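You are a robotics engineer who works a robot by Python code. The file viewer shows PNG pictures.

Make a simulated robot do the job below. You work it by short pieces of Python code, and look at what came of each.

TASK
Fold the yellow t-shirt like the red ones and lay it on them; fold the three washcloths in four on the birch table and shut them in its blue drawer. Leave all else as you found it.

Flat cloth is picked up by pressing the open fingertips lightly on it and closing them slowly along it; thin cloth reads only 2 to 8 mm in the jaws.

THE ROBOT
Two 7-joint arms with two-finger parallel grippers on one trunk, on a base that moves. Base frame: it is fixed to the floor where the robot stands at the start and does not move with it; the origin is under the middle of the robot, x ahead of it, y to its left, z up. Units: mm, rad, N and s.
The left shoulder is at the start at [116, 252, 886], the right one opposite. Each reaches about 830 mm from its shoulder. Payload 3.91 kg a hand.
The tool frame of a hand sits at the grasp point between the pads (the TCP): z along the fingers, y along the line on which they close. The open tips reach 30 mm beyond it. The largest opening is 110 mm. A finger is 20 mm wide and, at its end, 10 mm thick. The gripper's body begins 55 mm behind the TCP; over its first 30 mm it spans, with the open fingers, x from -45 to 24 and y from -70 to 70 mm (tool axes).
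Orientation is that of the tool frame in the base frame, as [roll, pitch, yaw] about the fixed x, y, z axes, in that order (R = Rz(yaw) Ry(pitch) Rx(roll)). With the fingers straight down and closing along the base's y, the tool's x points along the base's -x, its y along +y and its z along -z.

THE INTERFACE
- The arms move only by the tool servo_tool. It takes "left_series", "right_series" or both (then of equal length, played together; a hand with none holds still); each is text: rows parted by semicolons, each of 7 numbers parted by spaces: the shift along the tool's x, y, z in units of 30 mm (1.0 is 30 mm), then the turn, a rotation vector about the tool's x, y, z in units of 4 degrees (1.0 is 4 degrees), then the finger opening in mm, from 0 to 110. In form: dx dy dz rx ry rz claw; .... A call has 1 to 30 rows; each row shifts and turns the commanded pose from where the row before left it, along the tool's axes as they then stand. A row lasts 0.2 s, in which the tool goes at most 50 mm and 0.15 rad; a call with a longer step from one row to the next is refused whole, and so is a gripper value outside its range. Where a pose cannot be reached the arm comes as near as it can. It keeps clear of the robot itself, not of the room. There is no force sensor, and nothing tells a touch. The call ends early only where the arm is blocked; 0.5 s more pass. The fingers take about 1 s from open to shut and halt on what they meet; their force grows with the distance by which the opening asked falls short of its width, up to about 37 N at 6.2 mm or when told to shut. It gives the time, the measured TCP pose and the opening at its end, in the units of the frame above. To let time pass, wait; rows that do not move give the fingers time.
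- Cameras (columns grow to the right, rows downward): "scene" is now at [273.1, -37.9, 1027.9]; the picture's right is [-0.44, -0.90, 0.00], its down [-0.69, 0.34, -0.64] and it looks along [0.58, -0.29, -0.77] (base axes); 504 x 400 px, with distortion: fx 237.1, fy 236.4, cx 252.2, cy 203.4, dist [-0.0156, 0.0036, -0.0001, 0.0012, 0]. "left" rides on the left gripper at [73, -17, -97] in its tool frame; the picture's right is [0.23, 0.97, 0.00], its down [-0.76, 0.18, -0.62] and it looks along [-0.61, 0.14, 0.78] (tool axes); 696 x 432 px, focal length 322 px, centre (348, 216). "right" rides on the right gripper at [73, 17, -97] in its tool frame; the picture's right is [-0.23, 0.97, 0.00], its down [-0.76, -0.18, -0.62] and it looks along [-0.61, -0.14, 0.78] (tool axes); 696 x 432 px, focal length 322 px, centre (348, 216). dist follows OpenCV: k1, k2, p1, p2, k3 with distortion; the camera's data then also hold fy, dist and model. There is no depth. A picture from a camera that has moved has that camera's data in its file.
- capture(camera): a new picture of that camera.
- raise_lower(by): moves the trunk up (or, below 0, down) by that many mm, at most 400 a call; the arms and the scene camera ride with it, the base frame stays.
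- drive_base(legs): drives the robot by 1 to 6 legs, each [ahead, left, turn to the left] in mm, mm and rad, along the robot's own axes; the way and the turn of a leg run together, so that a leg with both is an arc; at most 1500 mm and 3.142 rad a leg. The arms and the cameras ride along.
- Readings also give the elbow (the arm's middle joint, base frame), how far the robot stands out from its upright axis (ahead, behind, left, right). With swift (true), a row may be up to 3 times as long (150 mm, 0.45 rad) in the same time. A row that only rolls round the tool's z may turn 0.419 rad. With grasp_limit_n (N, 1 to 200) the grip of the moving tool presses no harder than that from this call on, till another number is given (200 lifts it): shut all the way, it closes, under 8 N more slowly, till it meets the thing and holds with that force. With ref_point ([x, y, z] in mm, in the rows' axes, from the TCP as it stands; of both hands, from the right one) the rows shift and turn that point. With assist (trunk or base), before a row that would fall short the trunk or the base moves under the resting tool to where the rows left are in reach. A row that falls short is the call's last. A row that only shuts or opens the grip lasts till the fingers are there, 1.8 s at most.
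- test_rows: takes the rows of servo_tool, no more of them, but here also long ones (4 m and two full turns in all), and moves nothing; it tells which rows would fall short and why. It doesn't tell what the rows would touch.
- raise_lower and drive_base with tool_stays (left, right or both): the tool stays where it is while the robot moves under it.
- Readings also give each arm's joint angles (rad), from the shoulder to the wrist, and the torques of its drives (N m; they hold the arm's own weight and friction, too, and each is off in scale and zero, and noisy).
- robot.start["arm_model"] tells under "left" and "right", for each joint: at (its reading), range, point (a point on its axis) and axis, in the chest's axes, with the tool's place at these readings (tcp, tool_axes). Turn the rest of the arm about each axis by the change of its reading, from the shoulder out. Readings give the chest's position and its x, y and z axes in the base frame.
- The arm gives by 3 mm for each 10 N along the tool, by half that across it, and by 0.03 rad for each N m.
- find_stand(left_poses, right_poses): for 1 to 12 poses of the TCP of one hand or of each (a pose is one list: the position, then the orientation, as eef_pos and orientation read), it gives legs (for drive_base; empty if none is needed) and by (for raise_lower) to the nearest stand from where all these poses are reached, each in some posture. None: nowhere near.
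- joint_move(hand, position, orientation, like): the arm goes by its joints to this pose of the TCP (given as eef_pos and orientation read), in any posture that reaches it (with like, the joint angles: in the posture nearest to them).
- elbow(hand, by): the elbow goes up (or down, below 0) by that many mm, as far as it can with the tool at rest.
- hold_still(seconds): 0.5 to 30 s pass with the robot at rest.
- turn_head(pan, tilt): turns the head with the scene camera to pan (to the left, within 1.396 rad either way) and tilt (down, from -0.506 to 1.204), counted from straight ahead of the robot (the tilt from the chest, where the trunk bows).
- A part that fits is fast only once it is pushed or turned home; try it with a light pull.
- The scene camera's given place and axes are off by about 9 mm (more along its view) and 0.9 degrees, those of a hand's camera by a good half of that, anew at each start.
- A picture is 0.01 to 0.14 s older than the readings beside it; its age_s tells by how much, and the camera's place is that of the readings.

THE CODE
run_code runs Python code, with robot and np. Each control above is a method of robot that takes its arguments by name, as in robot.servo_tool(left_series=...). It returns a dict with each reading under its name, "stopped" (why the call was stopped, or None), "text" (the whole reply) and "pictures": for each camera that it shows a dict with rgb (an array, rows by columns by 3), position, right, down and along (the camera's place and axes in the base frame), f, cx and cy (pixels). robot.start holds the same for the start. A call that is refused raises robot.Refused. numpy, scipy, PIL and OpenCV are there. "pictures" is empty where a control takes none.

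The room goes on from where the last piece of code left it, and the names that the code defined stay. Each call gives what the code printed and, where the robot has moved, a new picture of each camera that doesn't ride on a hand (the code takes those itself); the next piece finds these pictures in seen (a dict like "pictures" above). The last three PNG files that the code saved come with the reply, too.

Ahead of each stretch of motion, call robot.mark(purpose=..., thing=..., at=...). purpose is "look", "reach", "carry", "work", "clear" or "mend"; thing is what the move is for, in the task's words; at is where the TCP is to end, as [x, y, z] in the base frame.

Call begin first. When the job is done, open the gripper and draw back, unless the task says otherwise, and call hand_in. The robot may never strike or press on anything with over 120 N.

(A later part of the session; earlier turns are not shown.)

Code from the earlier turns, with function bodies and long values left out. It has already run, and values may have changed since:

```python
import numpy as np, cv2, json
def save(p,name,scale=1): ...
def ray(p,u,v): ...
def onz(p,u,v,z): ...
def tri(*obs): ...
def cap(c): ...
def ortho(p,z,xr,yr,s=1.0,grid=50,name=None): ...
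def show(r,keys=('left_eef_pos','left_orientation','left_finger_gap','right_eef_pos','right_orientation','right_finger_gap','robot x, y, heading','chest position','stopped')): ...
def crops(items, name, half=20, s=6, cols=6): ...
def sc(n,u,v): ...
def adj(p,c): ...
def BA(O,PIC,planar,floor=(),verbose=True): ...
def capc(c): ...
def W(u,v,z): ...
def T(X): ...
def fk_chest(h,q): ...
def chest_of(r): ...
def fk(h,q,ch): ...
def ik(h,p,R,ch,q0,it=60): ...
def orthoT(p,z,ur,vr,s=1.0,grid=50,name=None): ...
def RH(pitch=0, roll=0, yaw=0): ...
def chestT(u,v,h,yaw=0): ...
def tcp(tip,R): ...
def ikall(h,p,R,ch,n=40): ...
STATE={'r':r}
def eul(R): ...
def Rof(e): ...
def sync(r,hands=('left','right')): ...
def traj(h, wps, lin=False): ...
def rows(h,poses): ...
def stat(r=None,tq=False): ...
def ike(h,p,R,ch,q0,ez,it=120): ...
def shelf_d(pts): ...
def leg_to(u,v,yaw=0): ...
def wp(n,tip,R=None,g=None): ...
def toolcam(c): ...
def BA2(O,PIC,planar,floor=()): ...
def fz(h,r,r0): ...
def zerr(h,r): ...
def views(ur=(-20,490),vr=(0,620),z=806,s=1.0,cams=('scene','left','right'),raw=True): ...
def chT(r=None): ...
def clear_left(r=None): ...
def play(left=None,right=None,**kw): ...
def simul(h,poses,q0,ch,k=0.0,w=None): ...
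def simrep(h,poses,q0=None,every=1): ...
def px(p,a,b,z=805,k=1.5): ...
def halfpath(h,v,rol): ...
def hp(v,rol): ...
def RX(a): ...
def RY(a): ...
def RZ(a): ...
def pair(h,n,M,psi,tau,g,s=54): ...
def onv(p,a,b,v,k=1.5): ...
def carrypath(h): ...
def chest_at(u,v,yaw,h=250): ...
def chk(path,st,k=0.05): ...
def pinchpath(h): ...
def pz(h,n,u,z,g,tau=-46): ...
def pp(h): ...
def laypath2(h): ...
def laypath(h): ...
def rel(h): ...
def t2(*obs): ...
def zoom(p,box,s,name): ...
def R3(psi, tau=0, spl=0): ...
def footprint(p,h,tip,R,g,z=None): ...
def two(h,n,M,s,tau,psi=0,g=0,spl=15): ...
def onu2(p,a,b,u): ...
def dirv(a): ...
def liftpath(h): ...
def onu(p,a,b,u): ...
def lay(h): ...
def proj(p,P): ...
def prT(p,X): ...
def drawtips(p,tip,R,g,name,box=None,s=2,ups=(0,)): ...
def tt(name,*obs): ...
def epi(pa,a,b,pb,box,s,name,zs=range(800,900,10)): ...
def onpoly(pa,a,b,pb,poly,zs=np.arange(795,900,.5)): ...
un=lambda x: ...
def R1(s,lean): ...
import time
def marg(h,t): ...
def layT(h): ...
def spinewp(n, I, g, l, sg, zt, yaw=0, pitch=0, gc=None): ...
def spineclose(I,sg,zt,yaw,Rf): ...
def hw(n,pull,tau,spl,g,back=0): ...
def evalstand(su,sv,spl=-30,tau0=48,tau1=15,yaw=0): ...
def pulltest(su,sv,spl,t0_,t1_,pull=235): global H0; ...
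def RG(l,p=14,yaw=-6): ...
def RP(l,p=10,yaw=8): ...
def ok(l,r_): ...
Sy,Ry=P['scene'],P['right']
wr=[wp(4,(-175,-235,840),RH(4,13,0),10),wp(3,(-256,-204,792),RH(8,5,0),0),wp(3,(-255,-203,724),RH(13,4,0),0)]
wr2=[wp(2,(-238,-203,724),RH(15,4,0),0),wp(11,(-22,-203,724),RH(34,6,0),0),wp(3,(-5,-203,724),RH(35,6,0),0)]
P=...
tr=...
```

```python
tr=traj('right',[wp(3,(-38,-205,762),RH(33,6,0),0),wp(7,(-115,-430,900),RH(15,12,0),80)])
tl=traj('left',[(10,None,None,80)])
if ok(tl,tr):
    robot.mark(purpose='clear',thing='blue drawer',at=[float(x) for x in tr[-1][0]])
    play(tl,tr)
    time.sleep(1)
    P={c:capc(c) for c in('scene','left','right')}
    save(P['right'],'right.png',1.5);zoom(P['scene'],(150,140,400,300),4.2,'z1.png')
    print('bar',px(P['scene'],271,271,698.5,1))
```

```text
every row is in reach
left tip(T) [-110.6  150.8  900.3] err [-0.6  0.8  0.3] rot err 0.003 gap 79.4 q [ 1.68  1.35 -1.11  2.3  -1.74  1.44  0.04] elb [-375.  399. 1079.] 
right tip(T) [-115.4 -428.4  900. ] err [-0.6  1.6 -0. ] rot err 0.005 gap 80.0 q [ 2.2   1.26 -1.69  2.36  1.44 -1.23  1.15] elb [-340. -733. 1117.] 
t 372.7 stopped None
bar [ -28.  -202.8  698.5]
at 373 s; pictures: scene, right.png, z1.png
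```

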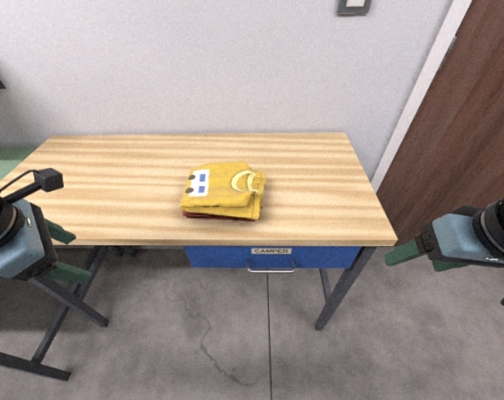

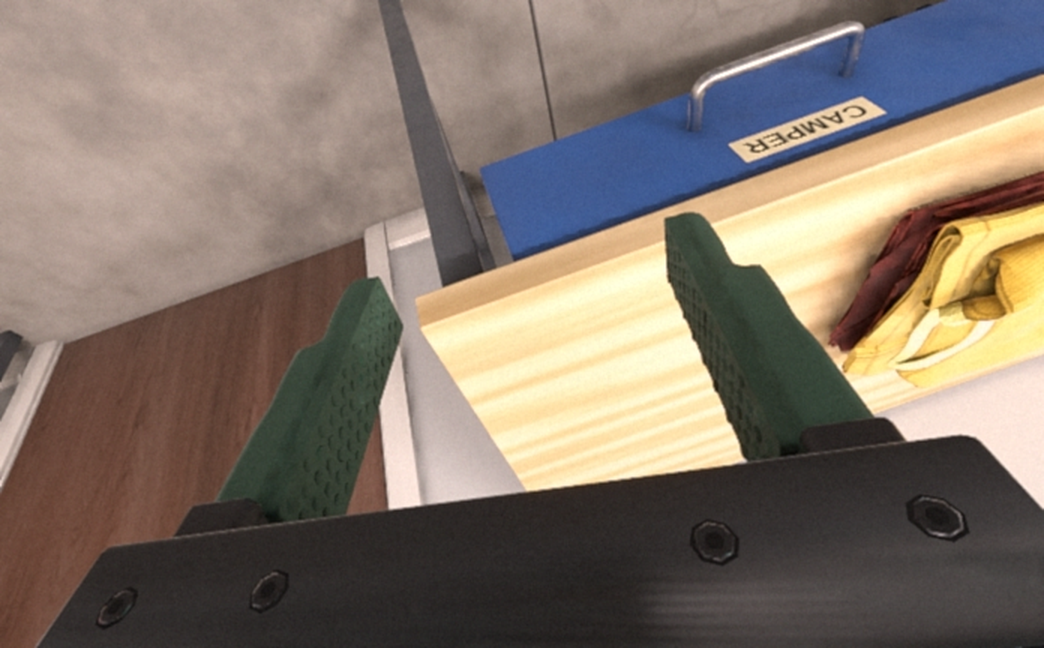

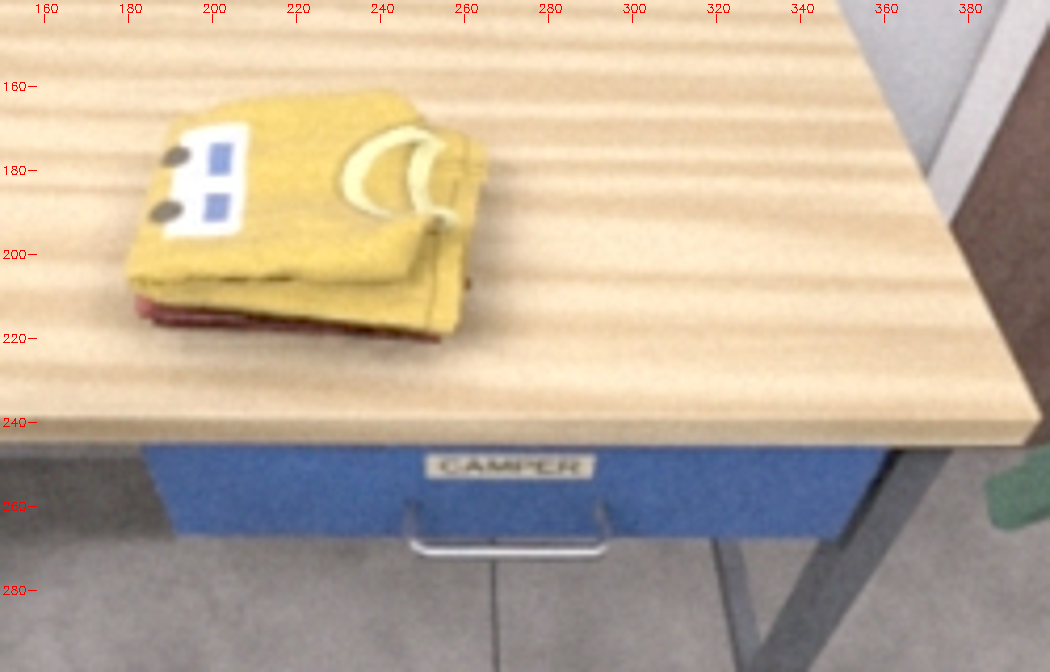

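Request:
hand_in()

```text
Handed in.
```

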